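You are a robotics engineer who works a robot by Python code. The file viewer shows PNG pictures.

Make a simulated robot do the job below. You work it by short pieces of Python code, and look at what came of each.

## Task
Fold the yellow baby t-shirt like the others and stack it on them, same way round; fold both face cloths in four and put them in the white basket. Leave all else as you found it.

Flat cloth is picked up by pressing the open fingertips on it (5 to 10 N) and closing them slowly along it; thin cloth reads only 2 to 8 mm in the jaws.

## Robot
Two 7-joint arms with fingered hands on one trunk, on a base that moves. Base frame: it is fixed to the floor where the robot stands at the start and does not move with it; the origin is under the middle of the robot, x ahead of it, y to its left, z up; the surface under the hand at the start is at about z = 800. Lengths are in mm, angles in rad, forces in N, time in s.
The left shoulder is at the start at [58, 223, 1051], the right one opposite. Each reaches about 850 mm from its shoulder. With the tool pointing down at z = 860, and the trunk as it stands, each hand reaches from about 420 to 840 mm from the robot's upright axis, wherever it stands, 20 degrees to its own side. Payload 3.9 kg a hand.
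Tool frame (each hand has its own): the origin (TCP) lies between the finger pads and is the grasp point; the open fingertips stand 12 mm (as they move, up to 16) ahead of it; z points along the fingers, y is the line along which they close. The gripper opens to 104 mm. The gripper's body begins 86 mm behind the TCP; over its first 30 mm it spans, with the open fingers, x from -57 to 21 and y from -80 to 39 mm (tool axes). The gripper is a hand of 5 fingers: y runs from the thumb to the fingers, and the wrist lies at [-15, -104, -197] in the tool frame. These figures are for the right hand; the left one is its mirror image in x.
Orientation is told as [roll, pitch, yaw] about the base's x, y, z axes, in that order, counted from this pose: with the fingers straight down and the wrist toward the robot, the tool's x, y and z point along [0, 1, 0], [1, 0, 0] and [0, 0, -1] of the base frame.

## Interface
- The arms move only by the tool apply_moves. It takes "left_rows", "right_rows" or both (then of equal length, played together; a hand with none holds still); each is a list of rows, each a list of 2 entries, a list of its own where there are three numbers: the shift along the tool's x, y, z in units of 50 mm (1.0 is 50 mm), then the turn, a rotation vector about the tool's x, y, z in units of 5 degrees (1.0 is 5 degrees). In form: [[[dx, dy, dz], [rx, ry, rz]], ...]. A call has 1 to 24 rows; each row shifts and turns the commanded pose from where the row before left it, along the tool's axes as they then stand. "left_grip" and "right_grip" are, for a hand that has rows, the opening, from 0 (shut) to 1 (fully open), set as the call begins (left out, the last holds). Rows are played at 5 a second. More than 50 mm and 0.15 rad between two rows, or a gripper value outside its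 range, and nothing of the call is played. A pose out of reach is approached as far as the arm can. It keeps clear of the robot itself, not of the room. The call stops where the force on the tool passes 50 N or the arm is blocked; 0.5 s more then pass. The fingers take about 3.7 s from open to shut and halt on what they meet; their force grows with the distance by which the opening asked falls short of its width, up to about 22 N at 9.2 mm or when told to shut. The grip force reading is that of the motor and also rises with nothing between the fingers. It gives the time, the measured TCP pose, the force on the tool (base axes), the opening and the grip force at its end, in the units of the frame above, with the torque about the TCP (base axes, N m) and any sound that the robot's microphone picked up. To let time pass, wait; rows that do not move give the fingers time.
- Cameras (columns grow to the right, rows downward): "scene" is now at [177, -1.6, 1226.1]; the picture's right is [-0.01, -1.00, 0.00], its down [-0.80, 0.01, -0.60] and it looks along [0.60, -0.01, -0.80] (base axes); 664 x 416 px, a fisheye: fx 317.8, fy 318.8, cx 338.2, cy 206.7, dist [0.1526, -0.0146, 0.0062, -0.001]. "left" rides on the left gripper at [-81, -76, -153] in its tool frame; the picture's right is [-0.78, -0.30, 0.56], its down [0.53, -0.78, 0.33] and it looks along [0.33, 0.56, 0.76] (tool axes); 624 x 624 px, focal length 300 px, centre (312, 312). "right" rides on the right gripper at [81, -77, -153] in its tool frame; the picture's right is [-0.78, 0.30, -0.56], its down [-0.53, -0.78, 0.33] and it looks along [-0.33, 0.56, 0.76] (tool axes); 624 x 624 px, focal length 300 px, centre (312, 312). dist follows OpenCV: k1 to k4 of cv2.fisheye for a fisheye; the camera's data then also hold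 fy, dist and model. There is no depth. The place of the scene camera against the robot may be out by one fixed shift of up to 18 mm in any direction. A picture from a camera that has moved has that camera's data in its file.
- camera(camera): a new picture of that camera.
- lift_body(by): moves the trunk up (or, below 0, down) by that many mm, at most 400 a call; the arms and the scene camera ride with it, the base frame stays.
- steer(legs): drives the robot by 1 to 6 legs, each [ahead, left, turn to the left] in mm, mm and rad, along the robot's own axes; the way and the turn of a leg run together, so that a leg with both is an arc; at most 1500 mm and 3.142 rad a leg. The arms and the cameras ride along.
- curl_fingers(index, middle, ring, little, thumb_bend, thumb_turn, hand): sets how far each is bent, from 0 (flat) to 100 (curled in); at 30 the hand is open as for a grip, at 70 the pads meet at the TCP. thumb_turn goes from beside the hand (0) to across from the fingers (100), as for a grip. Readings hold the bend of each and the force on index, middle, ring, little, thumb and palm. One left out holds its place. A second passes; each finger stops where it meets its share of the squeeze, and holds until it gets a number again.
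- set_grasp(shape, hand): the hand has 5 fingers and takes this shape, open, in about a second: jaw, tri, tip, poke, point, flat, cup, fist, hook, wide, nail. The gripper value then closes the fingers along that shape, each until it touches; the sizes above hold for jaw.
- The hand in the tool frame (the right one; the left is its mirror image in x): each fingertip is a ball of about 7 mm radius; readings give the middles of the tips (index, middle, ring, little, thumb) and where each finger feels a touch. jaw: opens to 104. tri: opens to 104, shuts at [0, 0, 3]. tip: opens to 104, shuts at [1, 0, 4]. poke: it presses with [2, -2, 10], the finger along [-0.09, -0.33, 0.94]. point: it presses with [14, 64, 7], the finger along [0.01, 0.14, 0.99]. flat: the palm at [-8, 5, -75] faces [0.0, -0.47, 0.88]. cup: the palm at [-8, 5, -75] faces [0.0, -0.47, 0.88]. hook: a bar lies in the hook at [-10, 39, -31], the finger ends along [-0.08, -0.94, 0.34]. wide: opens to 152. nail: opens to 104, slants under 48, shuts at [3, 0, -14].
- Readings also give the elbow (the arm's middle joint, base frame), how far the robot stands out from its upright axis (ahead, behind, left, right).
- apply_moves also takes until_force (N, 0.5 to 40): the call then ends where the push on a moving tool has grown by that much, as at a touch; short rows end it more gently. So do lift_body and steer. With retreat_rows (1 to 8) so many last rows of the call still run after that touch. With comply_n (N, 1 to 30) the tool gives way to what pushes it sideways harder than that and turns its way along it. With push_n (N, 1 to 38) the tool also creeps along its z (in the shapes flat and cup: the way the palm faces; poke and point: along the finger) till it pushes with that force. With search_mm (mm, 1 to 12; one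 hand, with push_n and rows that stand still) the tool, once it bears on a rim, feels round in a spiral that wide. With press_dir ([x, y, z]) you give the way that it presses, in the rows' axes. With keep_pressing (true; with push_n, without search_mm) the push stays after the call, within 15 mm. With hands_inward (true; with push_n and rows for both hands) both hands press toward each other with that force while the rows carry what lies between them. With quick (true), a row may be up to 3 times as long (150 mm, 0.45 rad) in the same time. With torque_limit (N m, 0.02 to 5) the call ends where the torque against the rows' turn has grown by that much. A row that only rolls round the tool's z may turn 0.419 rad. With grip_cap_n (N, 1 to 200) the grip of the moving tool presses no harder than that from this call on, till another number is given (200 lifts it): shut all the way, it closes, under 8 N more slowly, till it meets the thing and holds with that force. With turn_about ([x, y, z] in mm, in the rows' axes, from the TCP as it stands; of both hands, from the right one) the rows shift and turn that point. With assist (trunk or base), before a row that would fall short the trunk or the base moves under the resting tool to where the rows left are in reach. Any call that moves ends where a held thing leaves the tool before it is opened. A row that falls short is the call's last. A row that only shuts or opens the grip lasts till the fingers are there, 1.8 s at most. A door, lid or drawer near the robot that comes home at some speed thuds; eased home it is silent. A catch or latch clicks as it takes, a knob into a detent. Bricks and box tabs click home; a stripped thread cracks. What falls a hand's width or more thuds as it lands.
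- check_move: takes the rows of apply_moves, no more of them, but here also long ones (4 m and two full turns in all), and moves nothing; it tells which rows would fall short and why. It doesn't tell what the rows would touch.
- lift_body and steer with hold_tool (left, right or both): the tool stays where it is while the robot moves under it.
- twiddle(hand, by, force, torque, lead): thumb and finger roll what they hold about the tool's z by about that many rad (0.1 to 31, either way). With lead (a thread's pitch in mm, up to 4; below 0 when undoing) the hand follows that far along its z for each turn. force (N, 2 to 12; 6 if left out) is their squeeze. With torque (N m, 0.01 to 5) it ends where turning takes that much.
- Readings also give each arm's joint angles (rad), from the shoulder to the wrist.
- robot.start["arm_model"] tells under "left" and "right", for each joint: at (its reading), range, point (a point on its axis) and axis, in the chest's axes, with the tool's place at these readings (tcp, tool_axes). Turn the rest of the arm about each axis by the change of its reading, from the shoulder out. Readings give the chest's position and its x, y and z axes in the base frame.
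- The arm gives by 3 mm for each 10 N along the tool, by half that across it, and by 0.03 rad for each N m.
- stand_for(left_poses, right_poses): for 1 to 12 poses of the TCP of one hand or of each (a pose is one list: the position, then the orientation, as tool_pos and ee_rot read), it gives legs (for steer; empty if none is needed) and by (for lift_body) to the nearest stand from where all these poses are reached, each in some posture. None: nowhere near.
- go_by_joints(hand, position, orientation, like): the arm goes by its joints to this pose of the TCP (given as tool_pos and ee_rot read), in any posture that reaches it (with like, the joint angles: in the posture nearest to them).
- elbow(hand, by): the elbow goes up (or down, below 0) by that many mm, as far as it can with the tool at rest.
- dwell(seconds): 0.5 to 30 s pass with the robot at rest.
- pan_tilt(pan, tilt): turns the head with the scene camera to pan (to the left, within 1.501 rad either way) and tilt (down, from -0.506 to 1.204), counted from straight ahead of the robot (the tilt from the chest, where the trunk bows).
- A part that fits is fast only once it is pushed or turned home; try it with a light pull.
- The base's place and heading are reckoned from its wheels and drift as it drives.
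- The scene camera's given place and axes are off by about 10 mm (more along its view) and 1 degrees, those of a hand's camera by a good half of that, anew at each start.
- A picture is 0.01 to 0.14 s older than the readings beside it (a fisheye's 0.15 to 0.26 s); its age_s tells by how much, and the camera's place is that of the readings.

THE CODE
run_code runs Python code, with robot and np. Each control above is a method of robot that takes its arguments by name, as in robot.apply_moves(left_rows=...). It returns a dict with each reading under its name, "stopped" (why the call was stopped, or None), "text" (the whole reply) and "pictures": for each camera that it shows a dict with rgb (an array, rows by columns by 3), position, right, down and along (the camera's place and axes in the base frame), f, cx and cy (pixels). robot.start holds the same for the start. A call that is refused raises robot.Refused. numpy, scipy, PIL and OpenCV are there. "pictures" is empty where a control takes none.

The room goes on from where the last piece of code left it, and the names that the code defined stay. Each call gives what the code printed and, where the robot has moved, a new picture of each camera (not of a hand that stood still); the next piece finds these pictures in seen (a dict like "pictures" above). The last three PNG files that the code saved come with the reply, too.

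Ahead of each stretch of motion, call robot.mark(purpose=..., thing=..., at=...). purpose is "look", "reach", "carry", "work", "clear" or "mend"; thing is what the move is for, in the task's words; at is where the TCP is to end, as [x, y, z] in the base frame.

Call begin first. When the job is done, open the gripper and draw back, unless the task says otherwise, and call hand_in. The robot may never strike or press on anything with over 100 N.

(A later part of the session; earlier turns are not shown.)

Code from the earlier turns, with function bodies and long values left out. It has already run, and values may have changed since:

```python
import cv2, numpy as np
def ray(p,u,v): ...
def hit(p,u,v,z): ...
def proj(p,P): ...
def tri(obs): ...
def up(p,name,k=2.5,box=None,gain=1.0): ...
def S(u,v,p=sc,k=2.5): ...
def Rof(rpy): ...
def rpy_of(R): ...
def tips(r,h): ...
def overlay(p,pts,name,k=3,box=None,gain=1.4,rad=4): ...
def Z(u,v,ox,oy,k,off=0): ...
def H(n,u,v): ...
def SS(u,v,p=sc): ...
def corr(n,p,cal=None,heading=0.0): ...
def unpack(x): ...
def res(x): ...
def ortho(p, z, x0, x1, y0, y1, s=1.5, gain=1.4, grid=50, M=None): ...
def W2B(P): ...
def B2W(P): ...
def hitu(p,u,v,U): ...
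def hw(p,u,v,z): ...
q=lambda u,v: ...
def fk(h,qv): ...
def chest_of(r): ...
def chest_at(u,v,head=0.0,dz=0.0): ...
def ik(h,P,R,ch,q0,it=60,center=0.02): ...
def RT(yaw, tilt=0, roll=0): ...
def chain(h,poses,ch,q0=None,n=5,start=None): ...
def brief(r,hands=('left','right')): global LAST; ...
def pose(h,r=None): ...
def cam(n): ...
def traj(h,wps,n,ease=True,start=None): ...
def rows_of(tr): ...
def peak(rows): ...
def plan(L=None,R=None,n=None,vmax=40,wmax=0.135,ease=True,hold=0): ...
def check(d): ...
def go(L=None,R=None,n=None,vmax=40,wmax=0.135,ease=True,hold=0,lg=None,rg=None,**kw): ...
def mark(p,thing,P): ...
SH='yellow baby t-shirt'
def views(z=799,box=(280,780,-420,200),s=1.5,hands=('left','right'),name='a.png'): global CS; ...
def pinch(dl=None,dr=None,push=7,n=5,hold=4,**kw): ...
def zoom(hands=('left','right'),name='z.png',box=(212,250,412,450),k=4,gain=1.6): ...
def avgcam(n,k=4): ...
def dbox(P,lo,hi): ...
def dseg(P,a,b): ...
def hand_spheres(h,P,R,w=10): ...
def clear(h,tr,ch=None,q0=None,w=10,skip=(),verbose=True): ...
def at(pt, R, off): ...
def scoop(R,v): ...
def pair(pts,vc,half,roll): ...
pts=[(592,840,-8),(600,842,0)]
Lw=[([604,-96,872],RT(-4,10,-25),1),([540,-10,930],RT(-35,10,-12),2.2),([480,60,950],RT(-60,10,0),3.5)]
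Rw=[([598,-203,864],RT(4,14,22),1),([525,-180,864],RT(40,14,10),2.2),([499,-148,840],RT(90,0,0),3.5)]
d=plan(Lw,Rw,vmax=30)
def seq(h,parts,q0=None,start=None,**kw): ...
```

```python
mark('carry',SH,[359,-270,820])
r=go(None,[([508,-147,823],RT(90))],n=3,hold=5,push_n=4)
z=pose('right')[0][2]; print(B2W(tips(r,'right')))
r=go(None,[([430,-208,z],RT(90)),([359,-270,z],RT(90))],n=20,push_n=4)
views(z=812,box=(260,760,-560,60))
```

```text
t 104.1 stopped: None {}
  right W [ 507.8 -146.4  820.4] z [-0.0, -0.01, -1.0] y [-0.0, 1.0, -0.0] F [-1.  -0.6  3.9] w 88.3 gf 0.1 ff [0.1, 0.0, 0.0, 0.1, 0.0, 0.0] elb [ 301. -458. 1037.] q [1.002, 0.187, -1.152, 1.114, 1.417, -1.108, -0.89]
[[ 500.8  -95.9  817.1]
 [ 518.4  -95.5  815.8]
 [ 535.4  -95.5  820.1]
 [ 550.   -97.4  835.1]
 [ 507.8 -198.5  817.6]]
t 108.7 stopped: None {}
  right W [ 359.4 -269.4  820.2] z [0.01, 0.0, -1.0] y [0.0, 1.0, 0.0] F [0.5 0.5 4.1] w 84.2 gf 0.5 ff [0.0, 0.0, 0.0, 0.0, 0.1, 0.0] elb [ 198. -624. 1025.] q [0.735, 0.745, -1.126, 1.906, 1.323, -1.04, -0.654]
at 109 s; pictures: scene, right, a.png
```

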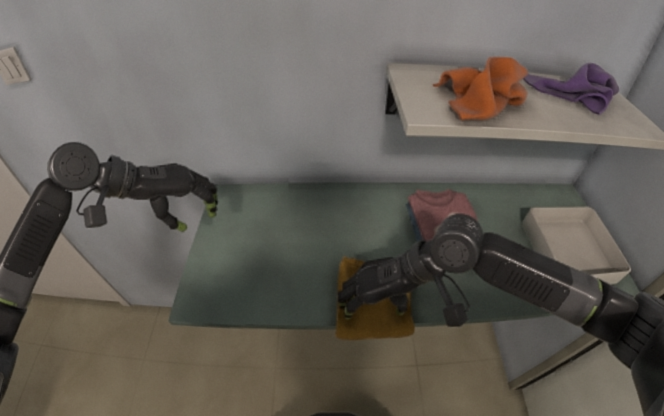

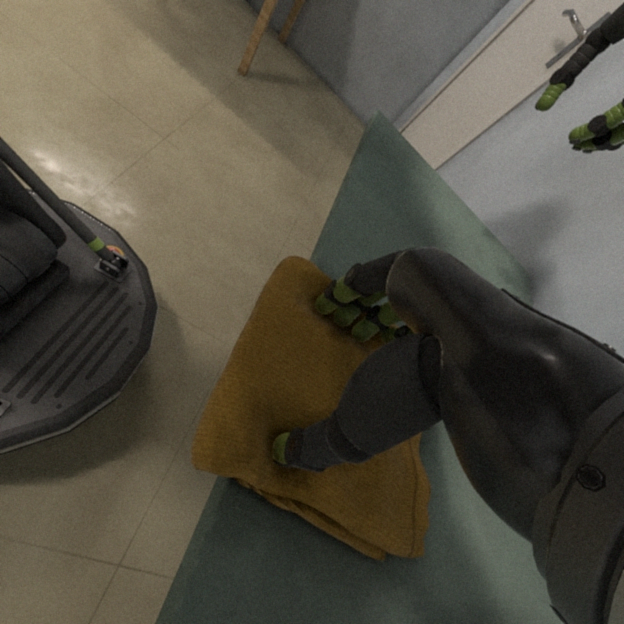

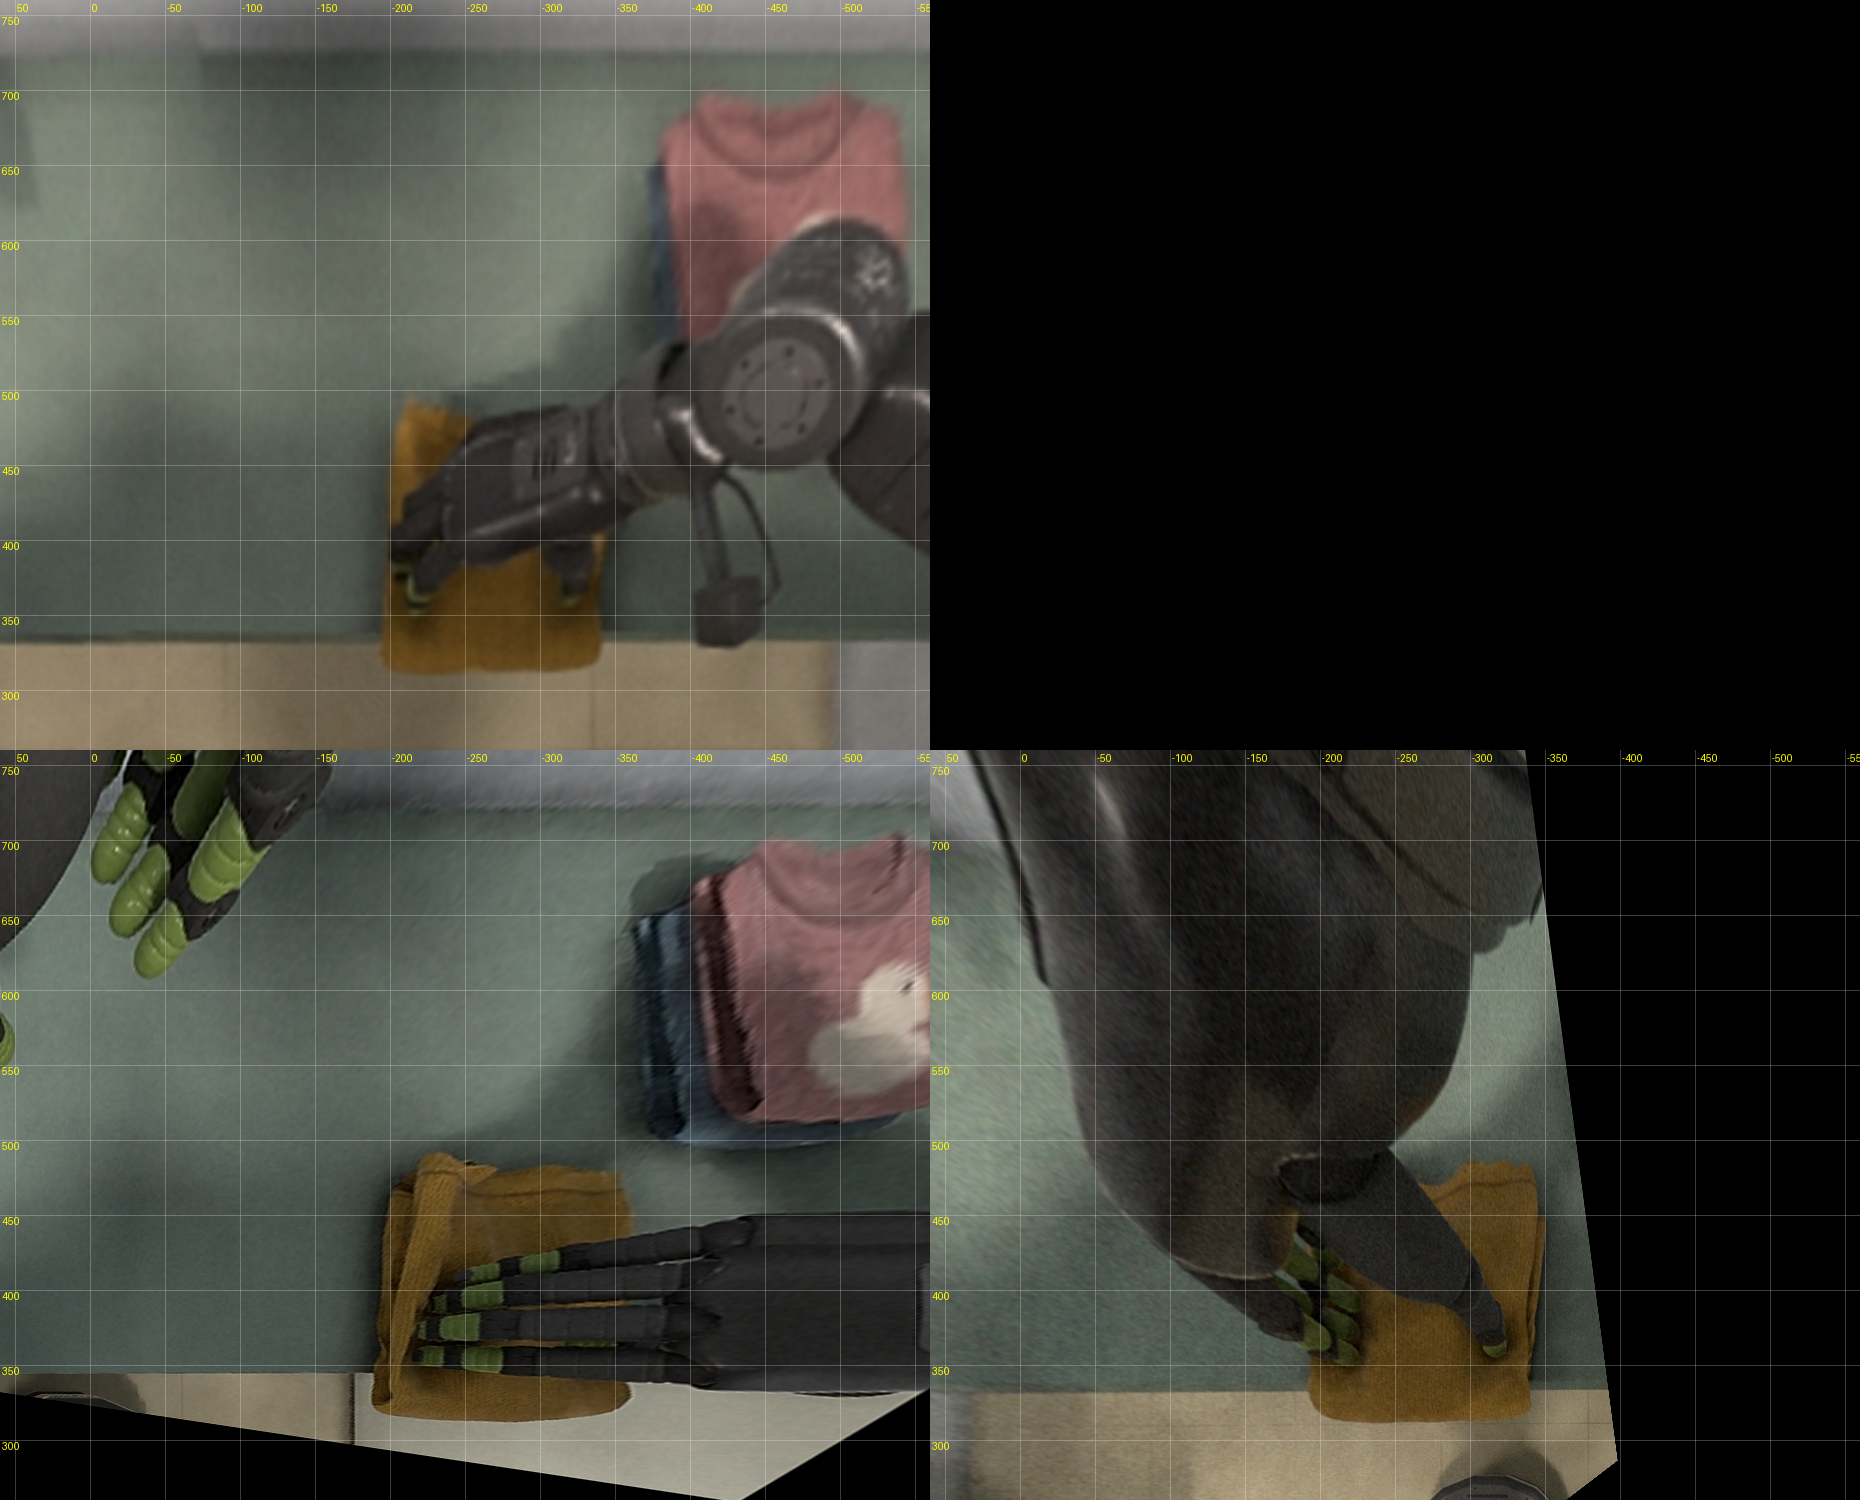

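```python
RG=RT(0,72,15); th=[0,-37.5,2.5]
Rw=[([355,-270,856],RT(76,8,2),1),([300,-268,872],RT(35,42,9),2.6),(at([278,-268,785],RG,th),RG,4.0),(at([305,-268,770],RG,th),RG,4.6)]
d=plan(None,Rw,vmax=30); check(d); clear('right',traj('right',Rw,16),w=60)
print([ (np.round(P+B2W(R@[0,-40,2.5])).tolist()) for P,R in traj('right',Rw,10)])
mark('reach',SH,Rw[-1][0])
r=go(None,Rw,vmax=30,rg=60,hold=1)
print(B2W(tips(r,'right')))
zoom(box=(112,100,612,600),k=1.8)
```

```text
check: 23 rows [[11.51, 0.13]] every row is in reach
right fingertips at the last pose, as now bent (base frame): [[377.0, -192.0, 849.0], [383.0, -208.0, 848.0], [386.0, -225.0, 843.0], [381.0, -244.0, 847.0], [349.0, -205.0, 757.0]]
right ik (np.float64(0.0), 16) margin (np.float64(0.21), 'j4', 8) {'counter': (34, 'thb2', 0)} elbow end [-135. -428.  924.]
[[359.0, -309.0, 818.0], [357.0, -309.0, 827.0], [351.0, -309.0, 842.0], [339.0, -306.0, 848.0], [312.0, -299.0, 848.0], [285.0, -290.0, 846.0], [275.0, -281.0, 838.0], [273.0, -274.0, 812.0], [276.0, -269.0, 785.0], [290.0, -268.0, 773.0], [304.0, -268.0, 768.0]]
t 110.6 stopped: stopped in row 8 (right hand): the held thing left the tool; the commanded pose is now the measured one {}
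  right W [ 342.7 -271.1  861. ] z [0.1, 0.28, -0.95] y [0.38, 0.87, 0.3] F [-0.5 -0.7  0.3] w 49.0 gf 0.0 ff [0.0, 0.0, 0.0, 0.1, 0.0, 0.0] elb [ 123. -672. 1031.] q [0.459, 0.951, -0.955, 2.162, 1.117, -0.639, -0.264]
[[ 350.3 -237.1  866.7]
 [ 366.6 -245.   867.2]
 [ 380.6 -253.3  869.7]
 [ 394.6 -260.8  883. ]
 [ 329.6 -300.   847.8]]
at 111 s; pictures: scene, right, z.png
```

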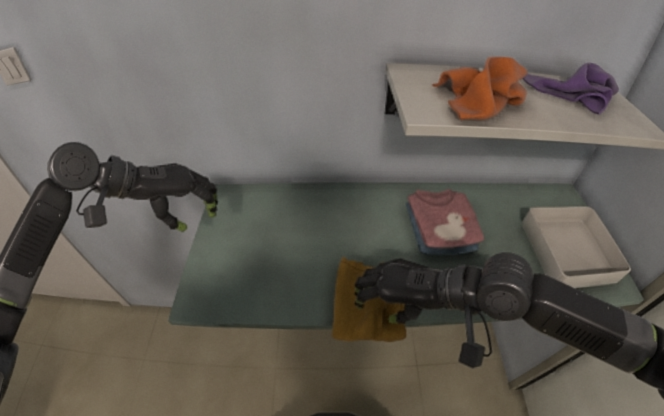

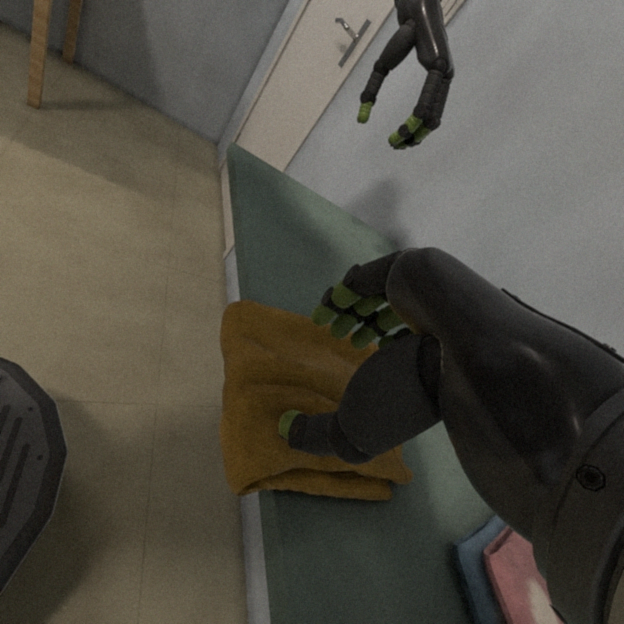

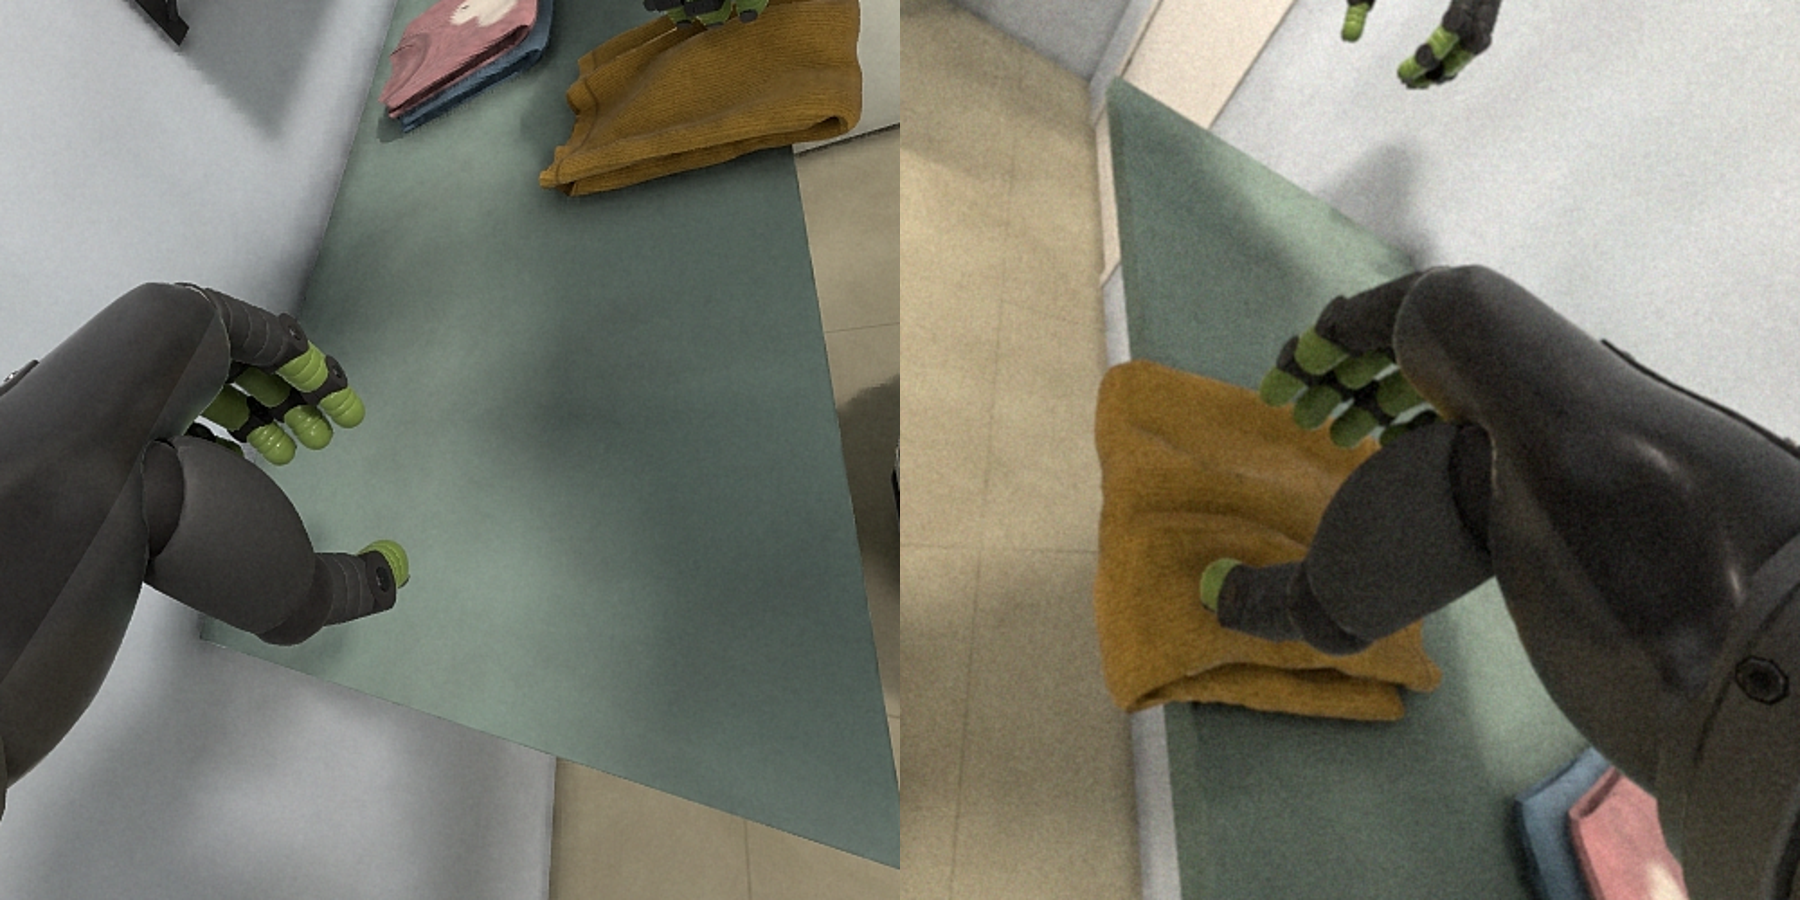

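```python
views(z=812,box=(280,540,-420,-120),s=3)
```

```text
at 111 s; pictures: a.png
```

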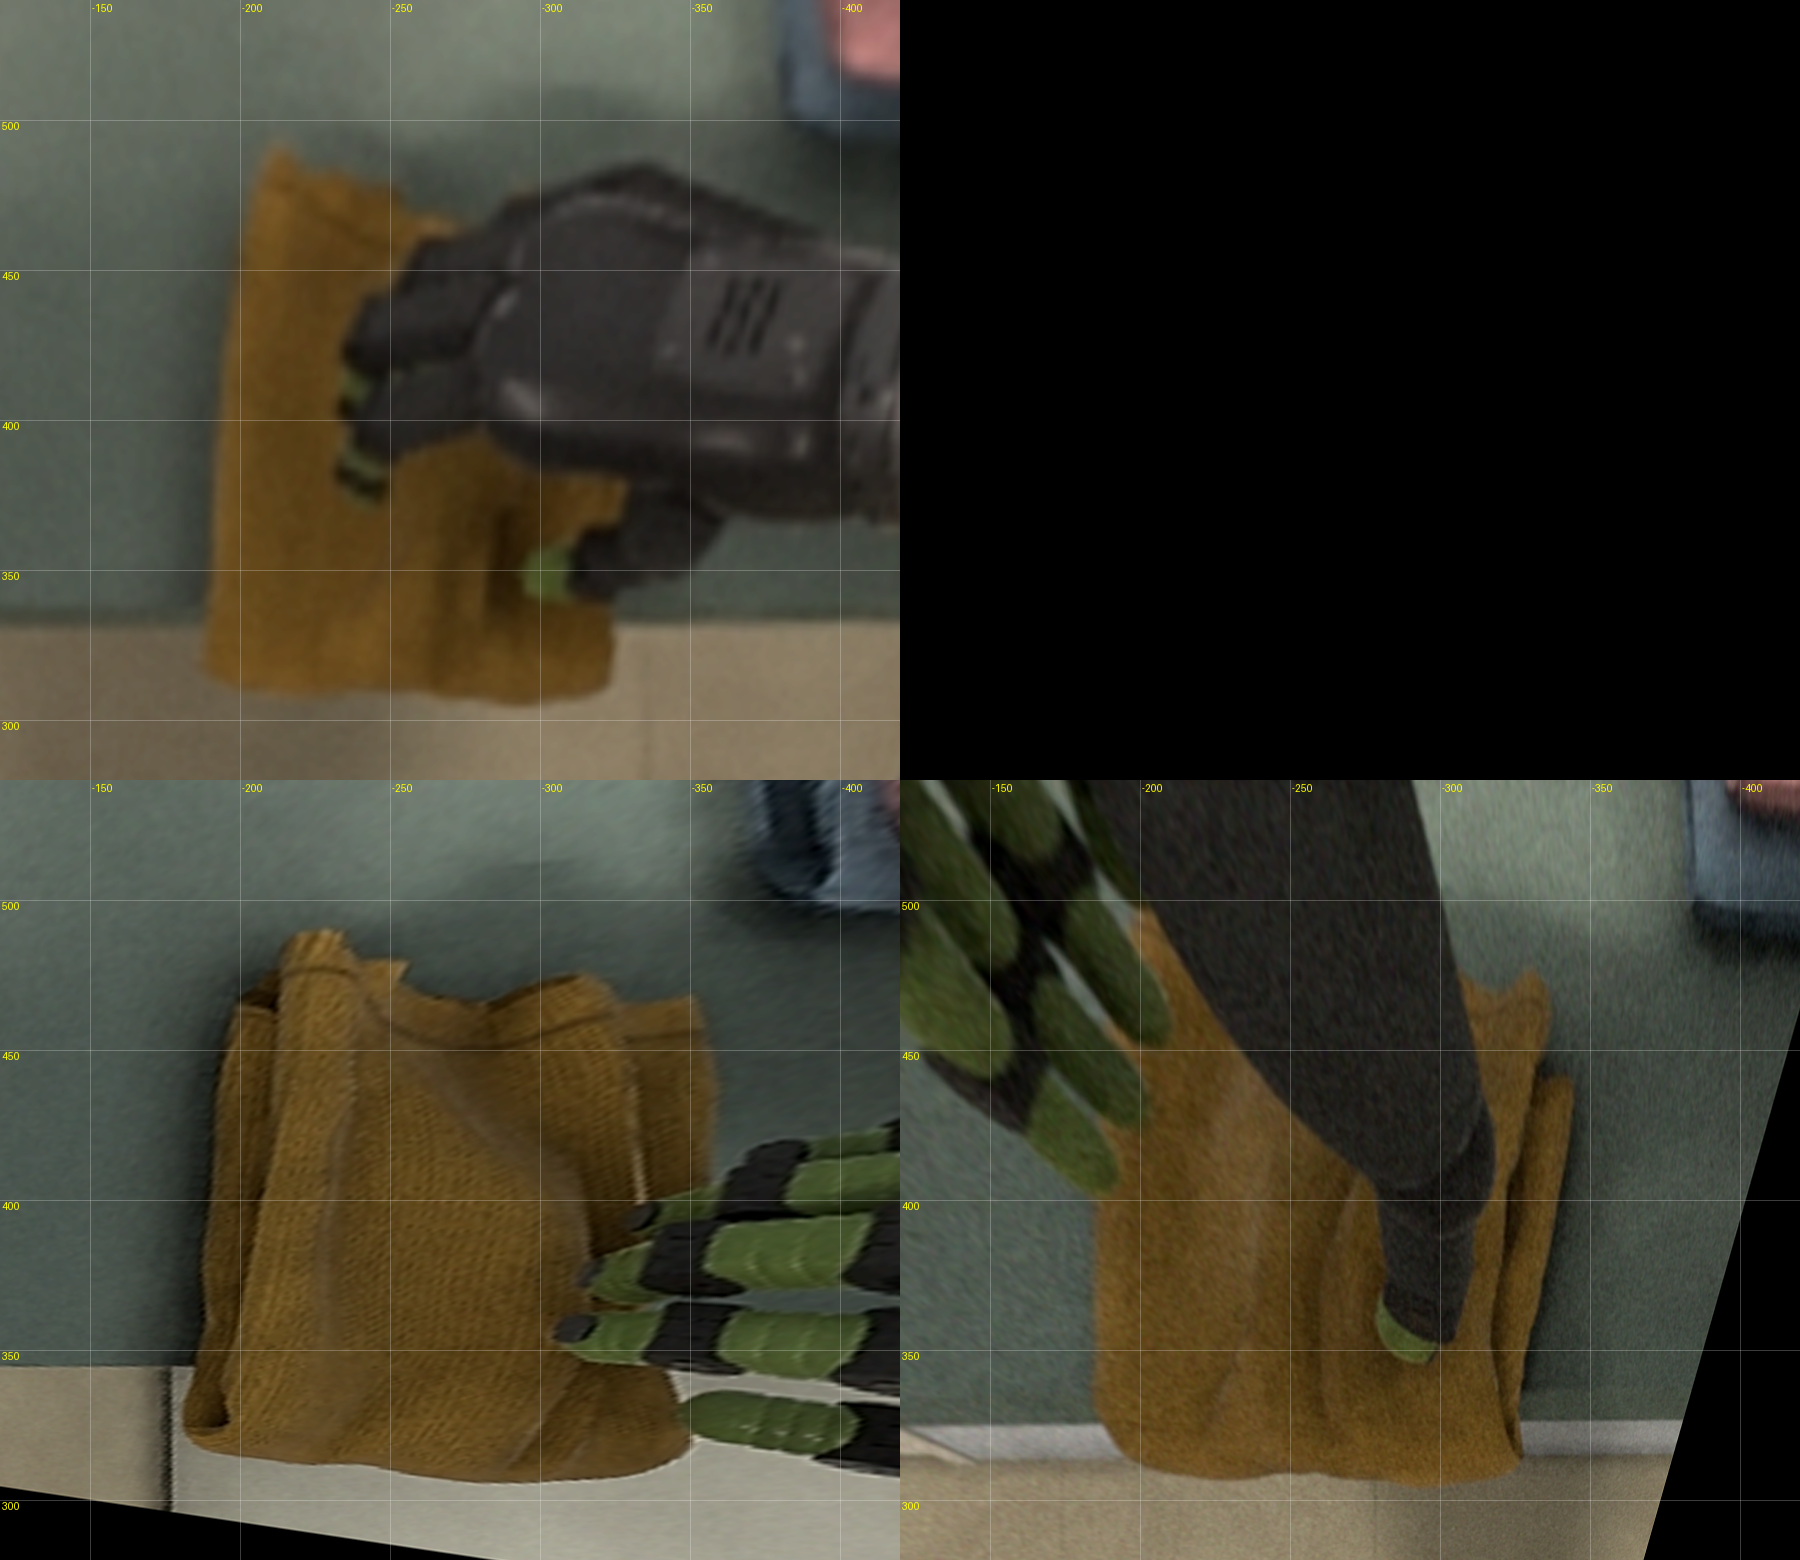

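```python
mark('mend',SH,[362,-260,821])
r=go(None,[([358,-262,848],RT(82,4)),([362,-260,834],RT(86,0))],n=6,rg=74,hold=1)
r=go(None,[([362,-260,824],RT(86,0))],n=2,hold=4,push_n=3)
z=pose('right')[0][2]
r=go(None,[([362,-264,z],RT(86,0))],n=3,hold=2,push_n=3,rg=90)
r=go(None,[([360,-264,858],RT(82,3))],n=3)
views(z=812,box=(280,540,-420,-120),s=3)
```

```text
t 112.5 stopped: None {}
  right W [ 362.9 -260.1  833.9] z [-0.0, -0.0, -1.0] y [0.07, 1.0, -0.0] F [-0.3 -0.4  0.7] w 72.0 gf 0.1 ff [0.0, 0.1, 0.0, 0.0, 0.0, 0.0] elb [ 204. -619. 1026.] q [0.754, 0.728, -1.117, 1.937, 1.271, -1.058, -0.531]
t 114.3 stopped: None {}
  right W [ 362.3 -259.7  822.7] z [-0.0, -0.0, -1.0] y [0.07, 1.0, -0.0] F [-0.4  0.1  2. ] w 77.8 gf 6.6 ff [0.0, 0.0, 0.1, 0.1, 0.0, 0.1] elb [ 201. -617. 1022.] q [0.735, 0.723, -1.126, 1.918, 1.258, -1.038, -0.546]
t 115.9 stopped: None {}
  right W [ 361.6 -263.7  821.8] z [-0.0, -0.0, -1.0] y [0.07, 1.0, -0.0] F [-0.5 -0.3  2.1] w 88.6 gf 2.8 ff [0.0, 0.0, 0.0, 0.0, 0.1, 0.1] elb [ 199. -620. 1022.] q [0.731, 0.733, -1.122, 1.92, 1.265, -1.035, -0.555]
t 117.7 stopped: None {}
  right W [ 359.9 -263.9  857.4] z [0.0, 0.06, -1.0] y [0.14, 0.99, 0.06] F [-0.3 -0.4  0.2] w 90.6 gf 0.0 ff [0.2, 0.0, 0.0, 0.0, 0.0, 0.0] elb [ 193. -634. 1032.] q [0.733, 0.784, -1.066, 2.012, 1.283, -1.021, -0.456]
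at 118 s; pictures: scene, right, a.png
```

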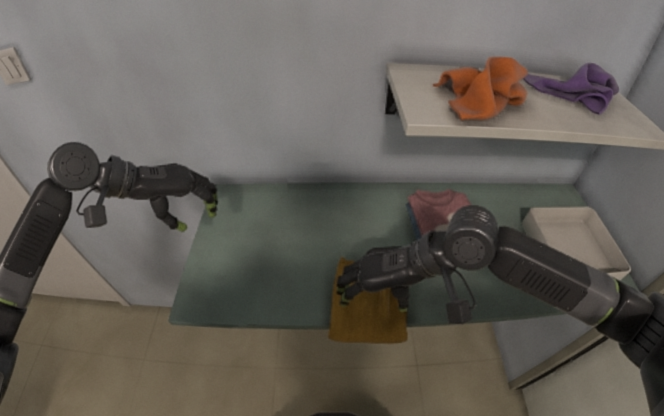

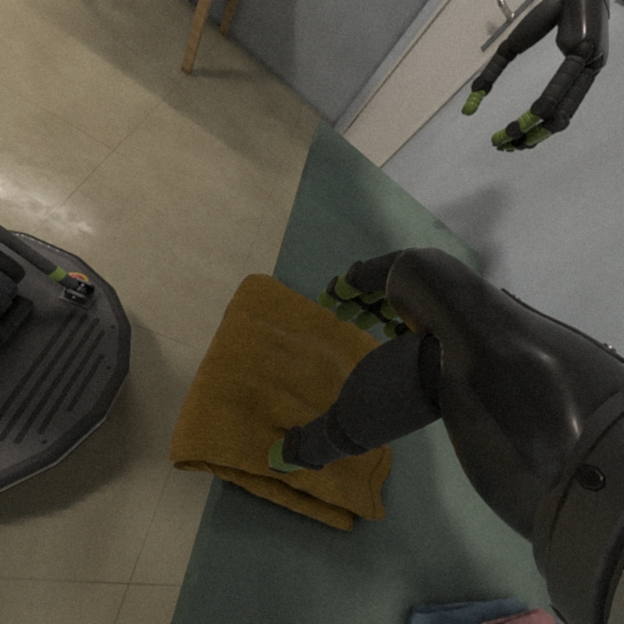

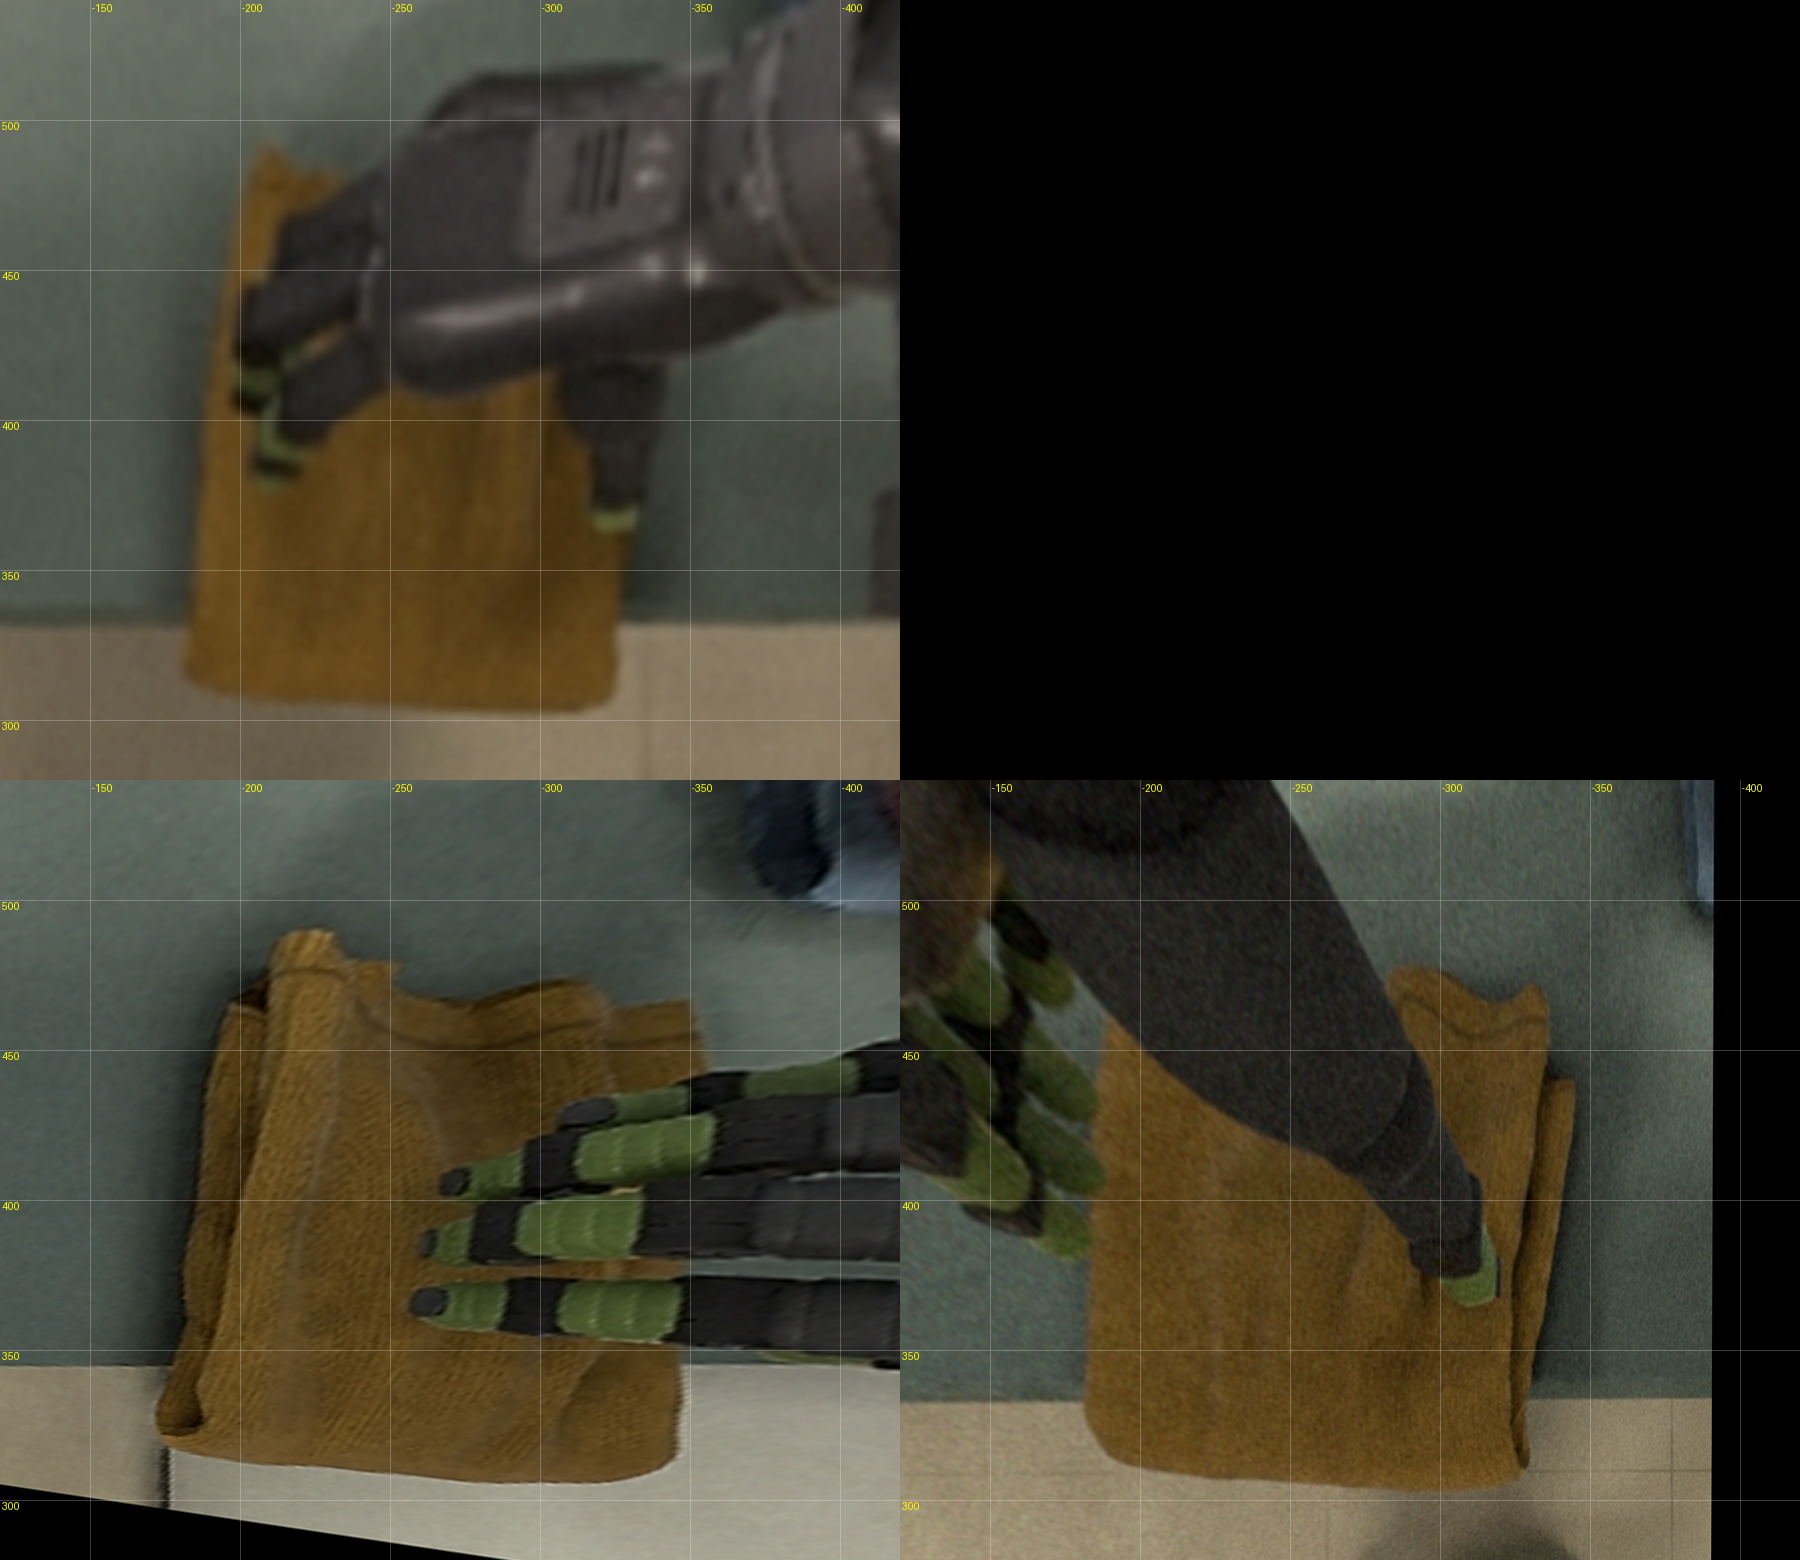

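```python
RG=RT(-4,72,20); th=[0,-37.5,2.5]
Rw=[([300,-260,876],RT(35,42,11),2.0),(at([272,-254,785],RG,th),RG,3.6),(at([300,-255,768],RG,th),RG,4.1),(at([326,-257,774],RG,th),RG,4.5),(at([327,-257,790],RG,th),RG,4.9)]
d=plan(None,Rw,vmax=30); check(d); clear('right',traj('right',Rw,16),w=60)
mark('reach',SH,Rw[-1][0])
r=go(None,Rw,vmax=30,rg=60)
print(B2W(tips(r,'right')))
zoom(box=(112,50,624,562),k=1.8)
```

```text
check: 22 rows [[20.55, 0.13]] every row is in reach
right fingertips at the last pose, as now bent (base frame): [[397.0, -178.0, 875.0], [405.0, -193.0, 873.0], [409.0, -210.0, 874.0], [401.0, -230.0, 873.0], [367.0, -188.0, 775.0]]
right ik (np.float64(0.0), 16) margin (np.float64(0.2), 'j4', 6) {'counter': (32, 'thb2', 16)} elbow end [-125. -424.  918.]
t 123.1 stopped: None {}
  right W [ 336.  -258.1  825.8] z [0.92, 0.27, -0.29] y [0.31, -0.02, 0.95] F [-0.8  0.3 -0.1] w 59.2 gf 0.0 ff [0.0, 0.0, 0.0, 0.1, 0.0, 0.1] elb [-120. -437.  917.] q [-0.501, 0.093, -0.377, 1.688, 0.148, 0.768, -0.147]
[[ 348.9 -251.9  860.5]
 [ 353.7 -268.7  859.2]
 [ 354.8 -286.2  859.1]
 [ 347.4 -303.3  861.7]
 [ 326.9 -256.2  788.8]]
at 123 s; pictures: scene, right, z.png
```

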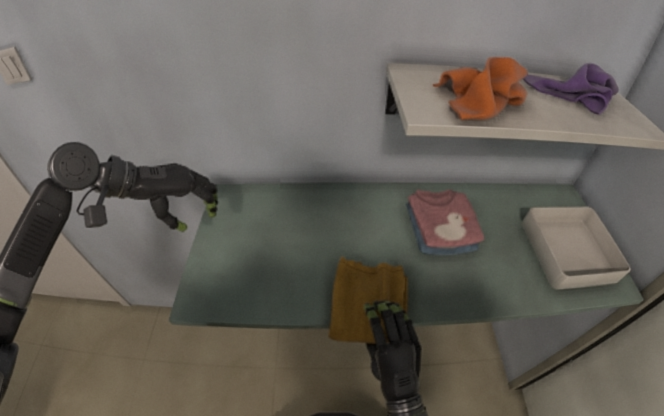

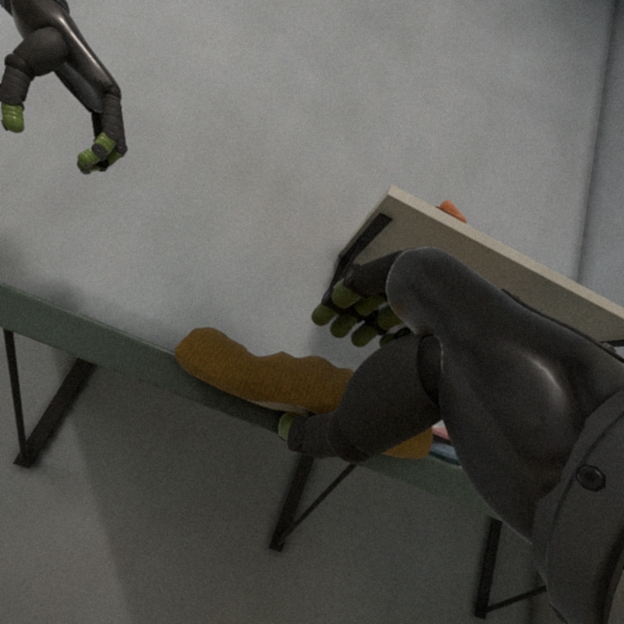

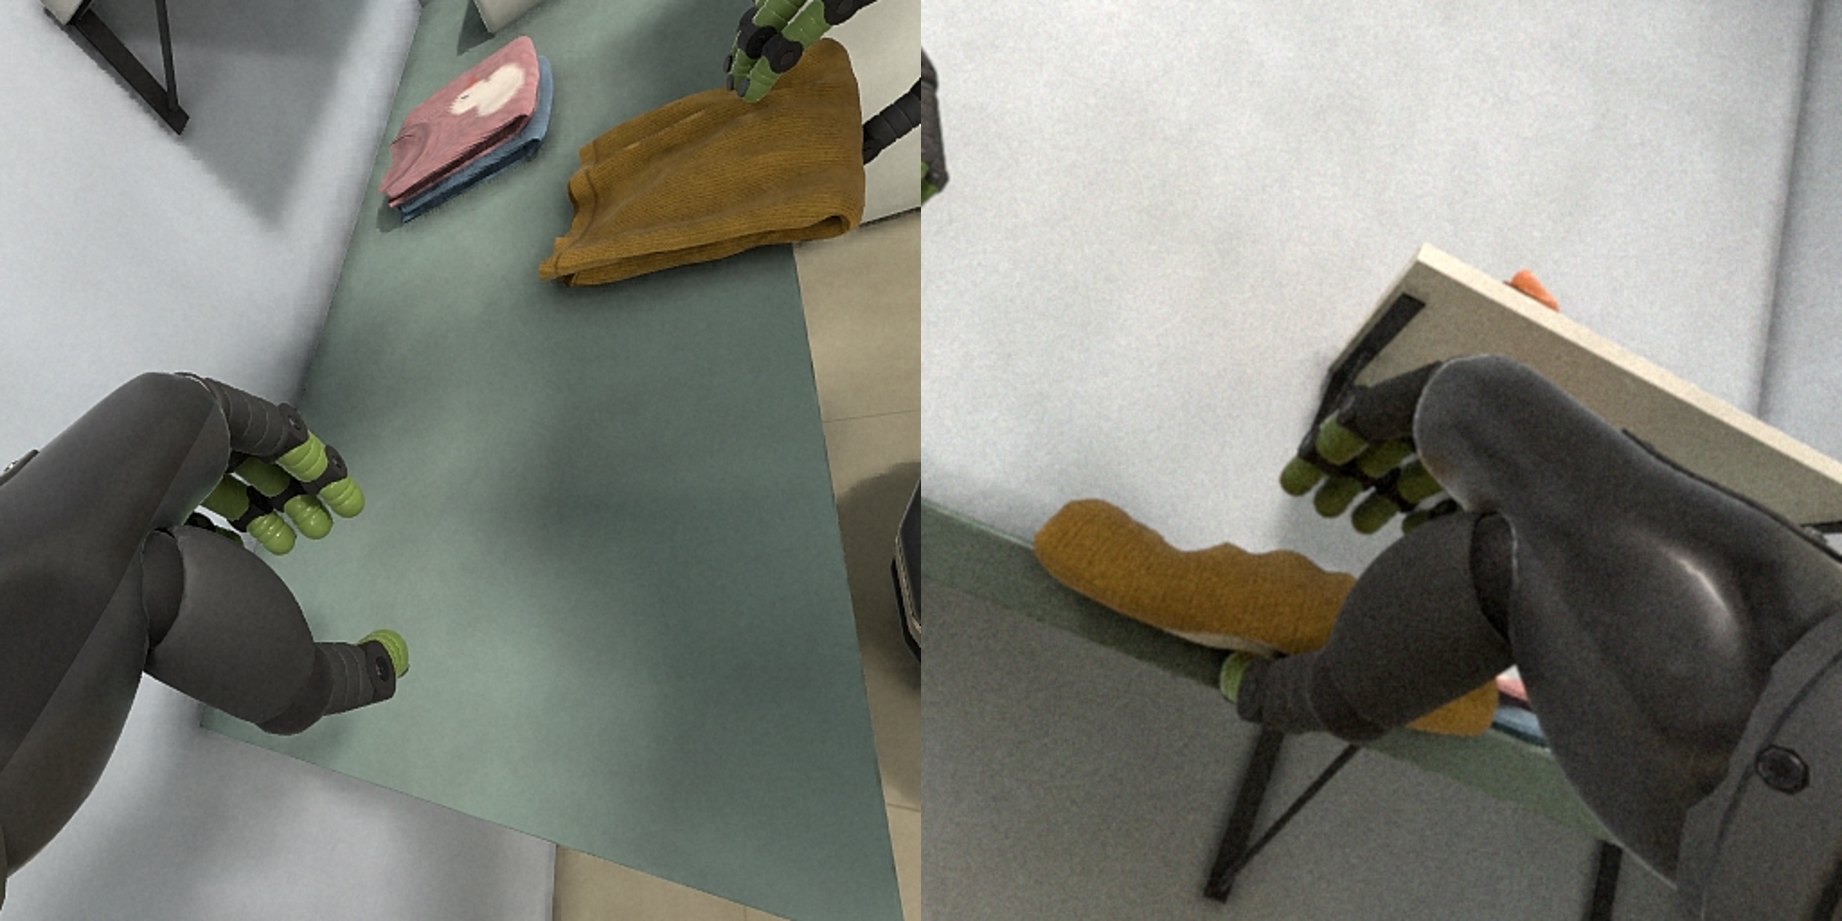

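```python
mark('work',SH,[333,-253,813])
r=go(None,[([333,-253,813],RG)],n=11,hold=3,rg=0,ease=False)
print(r['right_fingertips'])
zoom(name='y.png',box=(112,50,624,562),k=1.8)
Rw=[([345,-250,870],RT(-2,62,20)),([385,-245,945],RT(8,35,19)),([400,-235,990],RT(28,12,18))]
check(plan(None,Rw,vmax=22)); clear('right',traj('right',Rw,12))
```

```text
t 126.1 stopped: None {}
  right W [ 333.8 -253.5  815.3] z [0.92, 0.28, -0.28] y [0.3, -0.02, 0.95] F [-0.3 -0.8  5.2] w 0.0 gf 22.4 ff [0.1, 0.1, 0.0, 0.0, 0.1, 0.0] elb [-116. -436.  915.] q [-0.483, 0.089, -0.386, 1.635, 0.14, 0.806, -0.143]
[[6.5, 2.8, 3.2], [-5.8, 4.4, 6.6], [-28.1, 2.6, 1.5], [-43.0, 2.0, -11.8], [1.4, -14.1, 4.3]]
check: 16 rows [[21.33, 0.09]] every row is in reach
right fingertips at the last pose, as now bent (base frame): [[437.0, -144.0, 987.0], [446.0, -152.0, 981.0], [460.0, -169.0, 979.0], [469.0, -185.0, 986.0], [428.0, -159.0, 982.0]]
right ik (np.float64(0.0), 12) margin (np.float64(0.09), 'j4', 8) {'counter': (28, 'thb2', 0)} elbow end [ 136. -398.  902.]
at 126 s; pictures: scene, right, y.png
```

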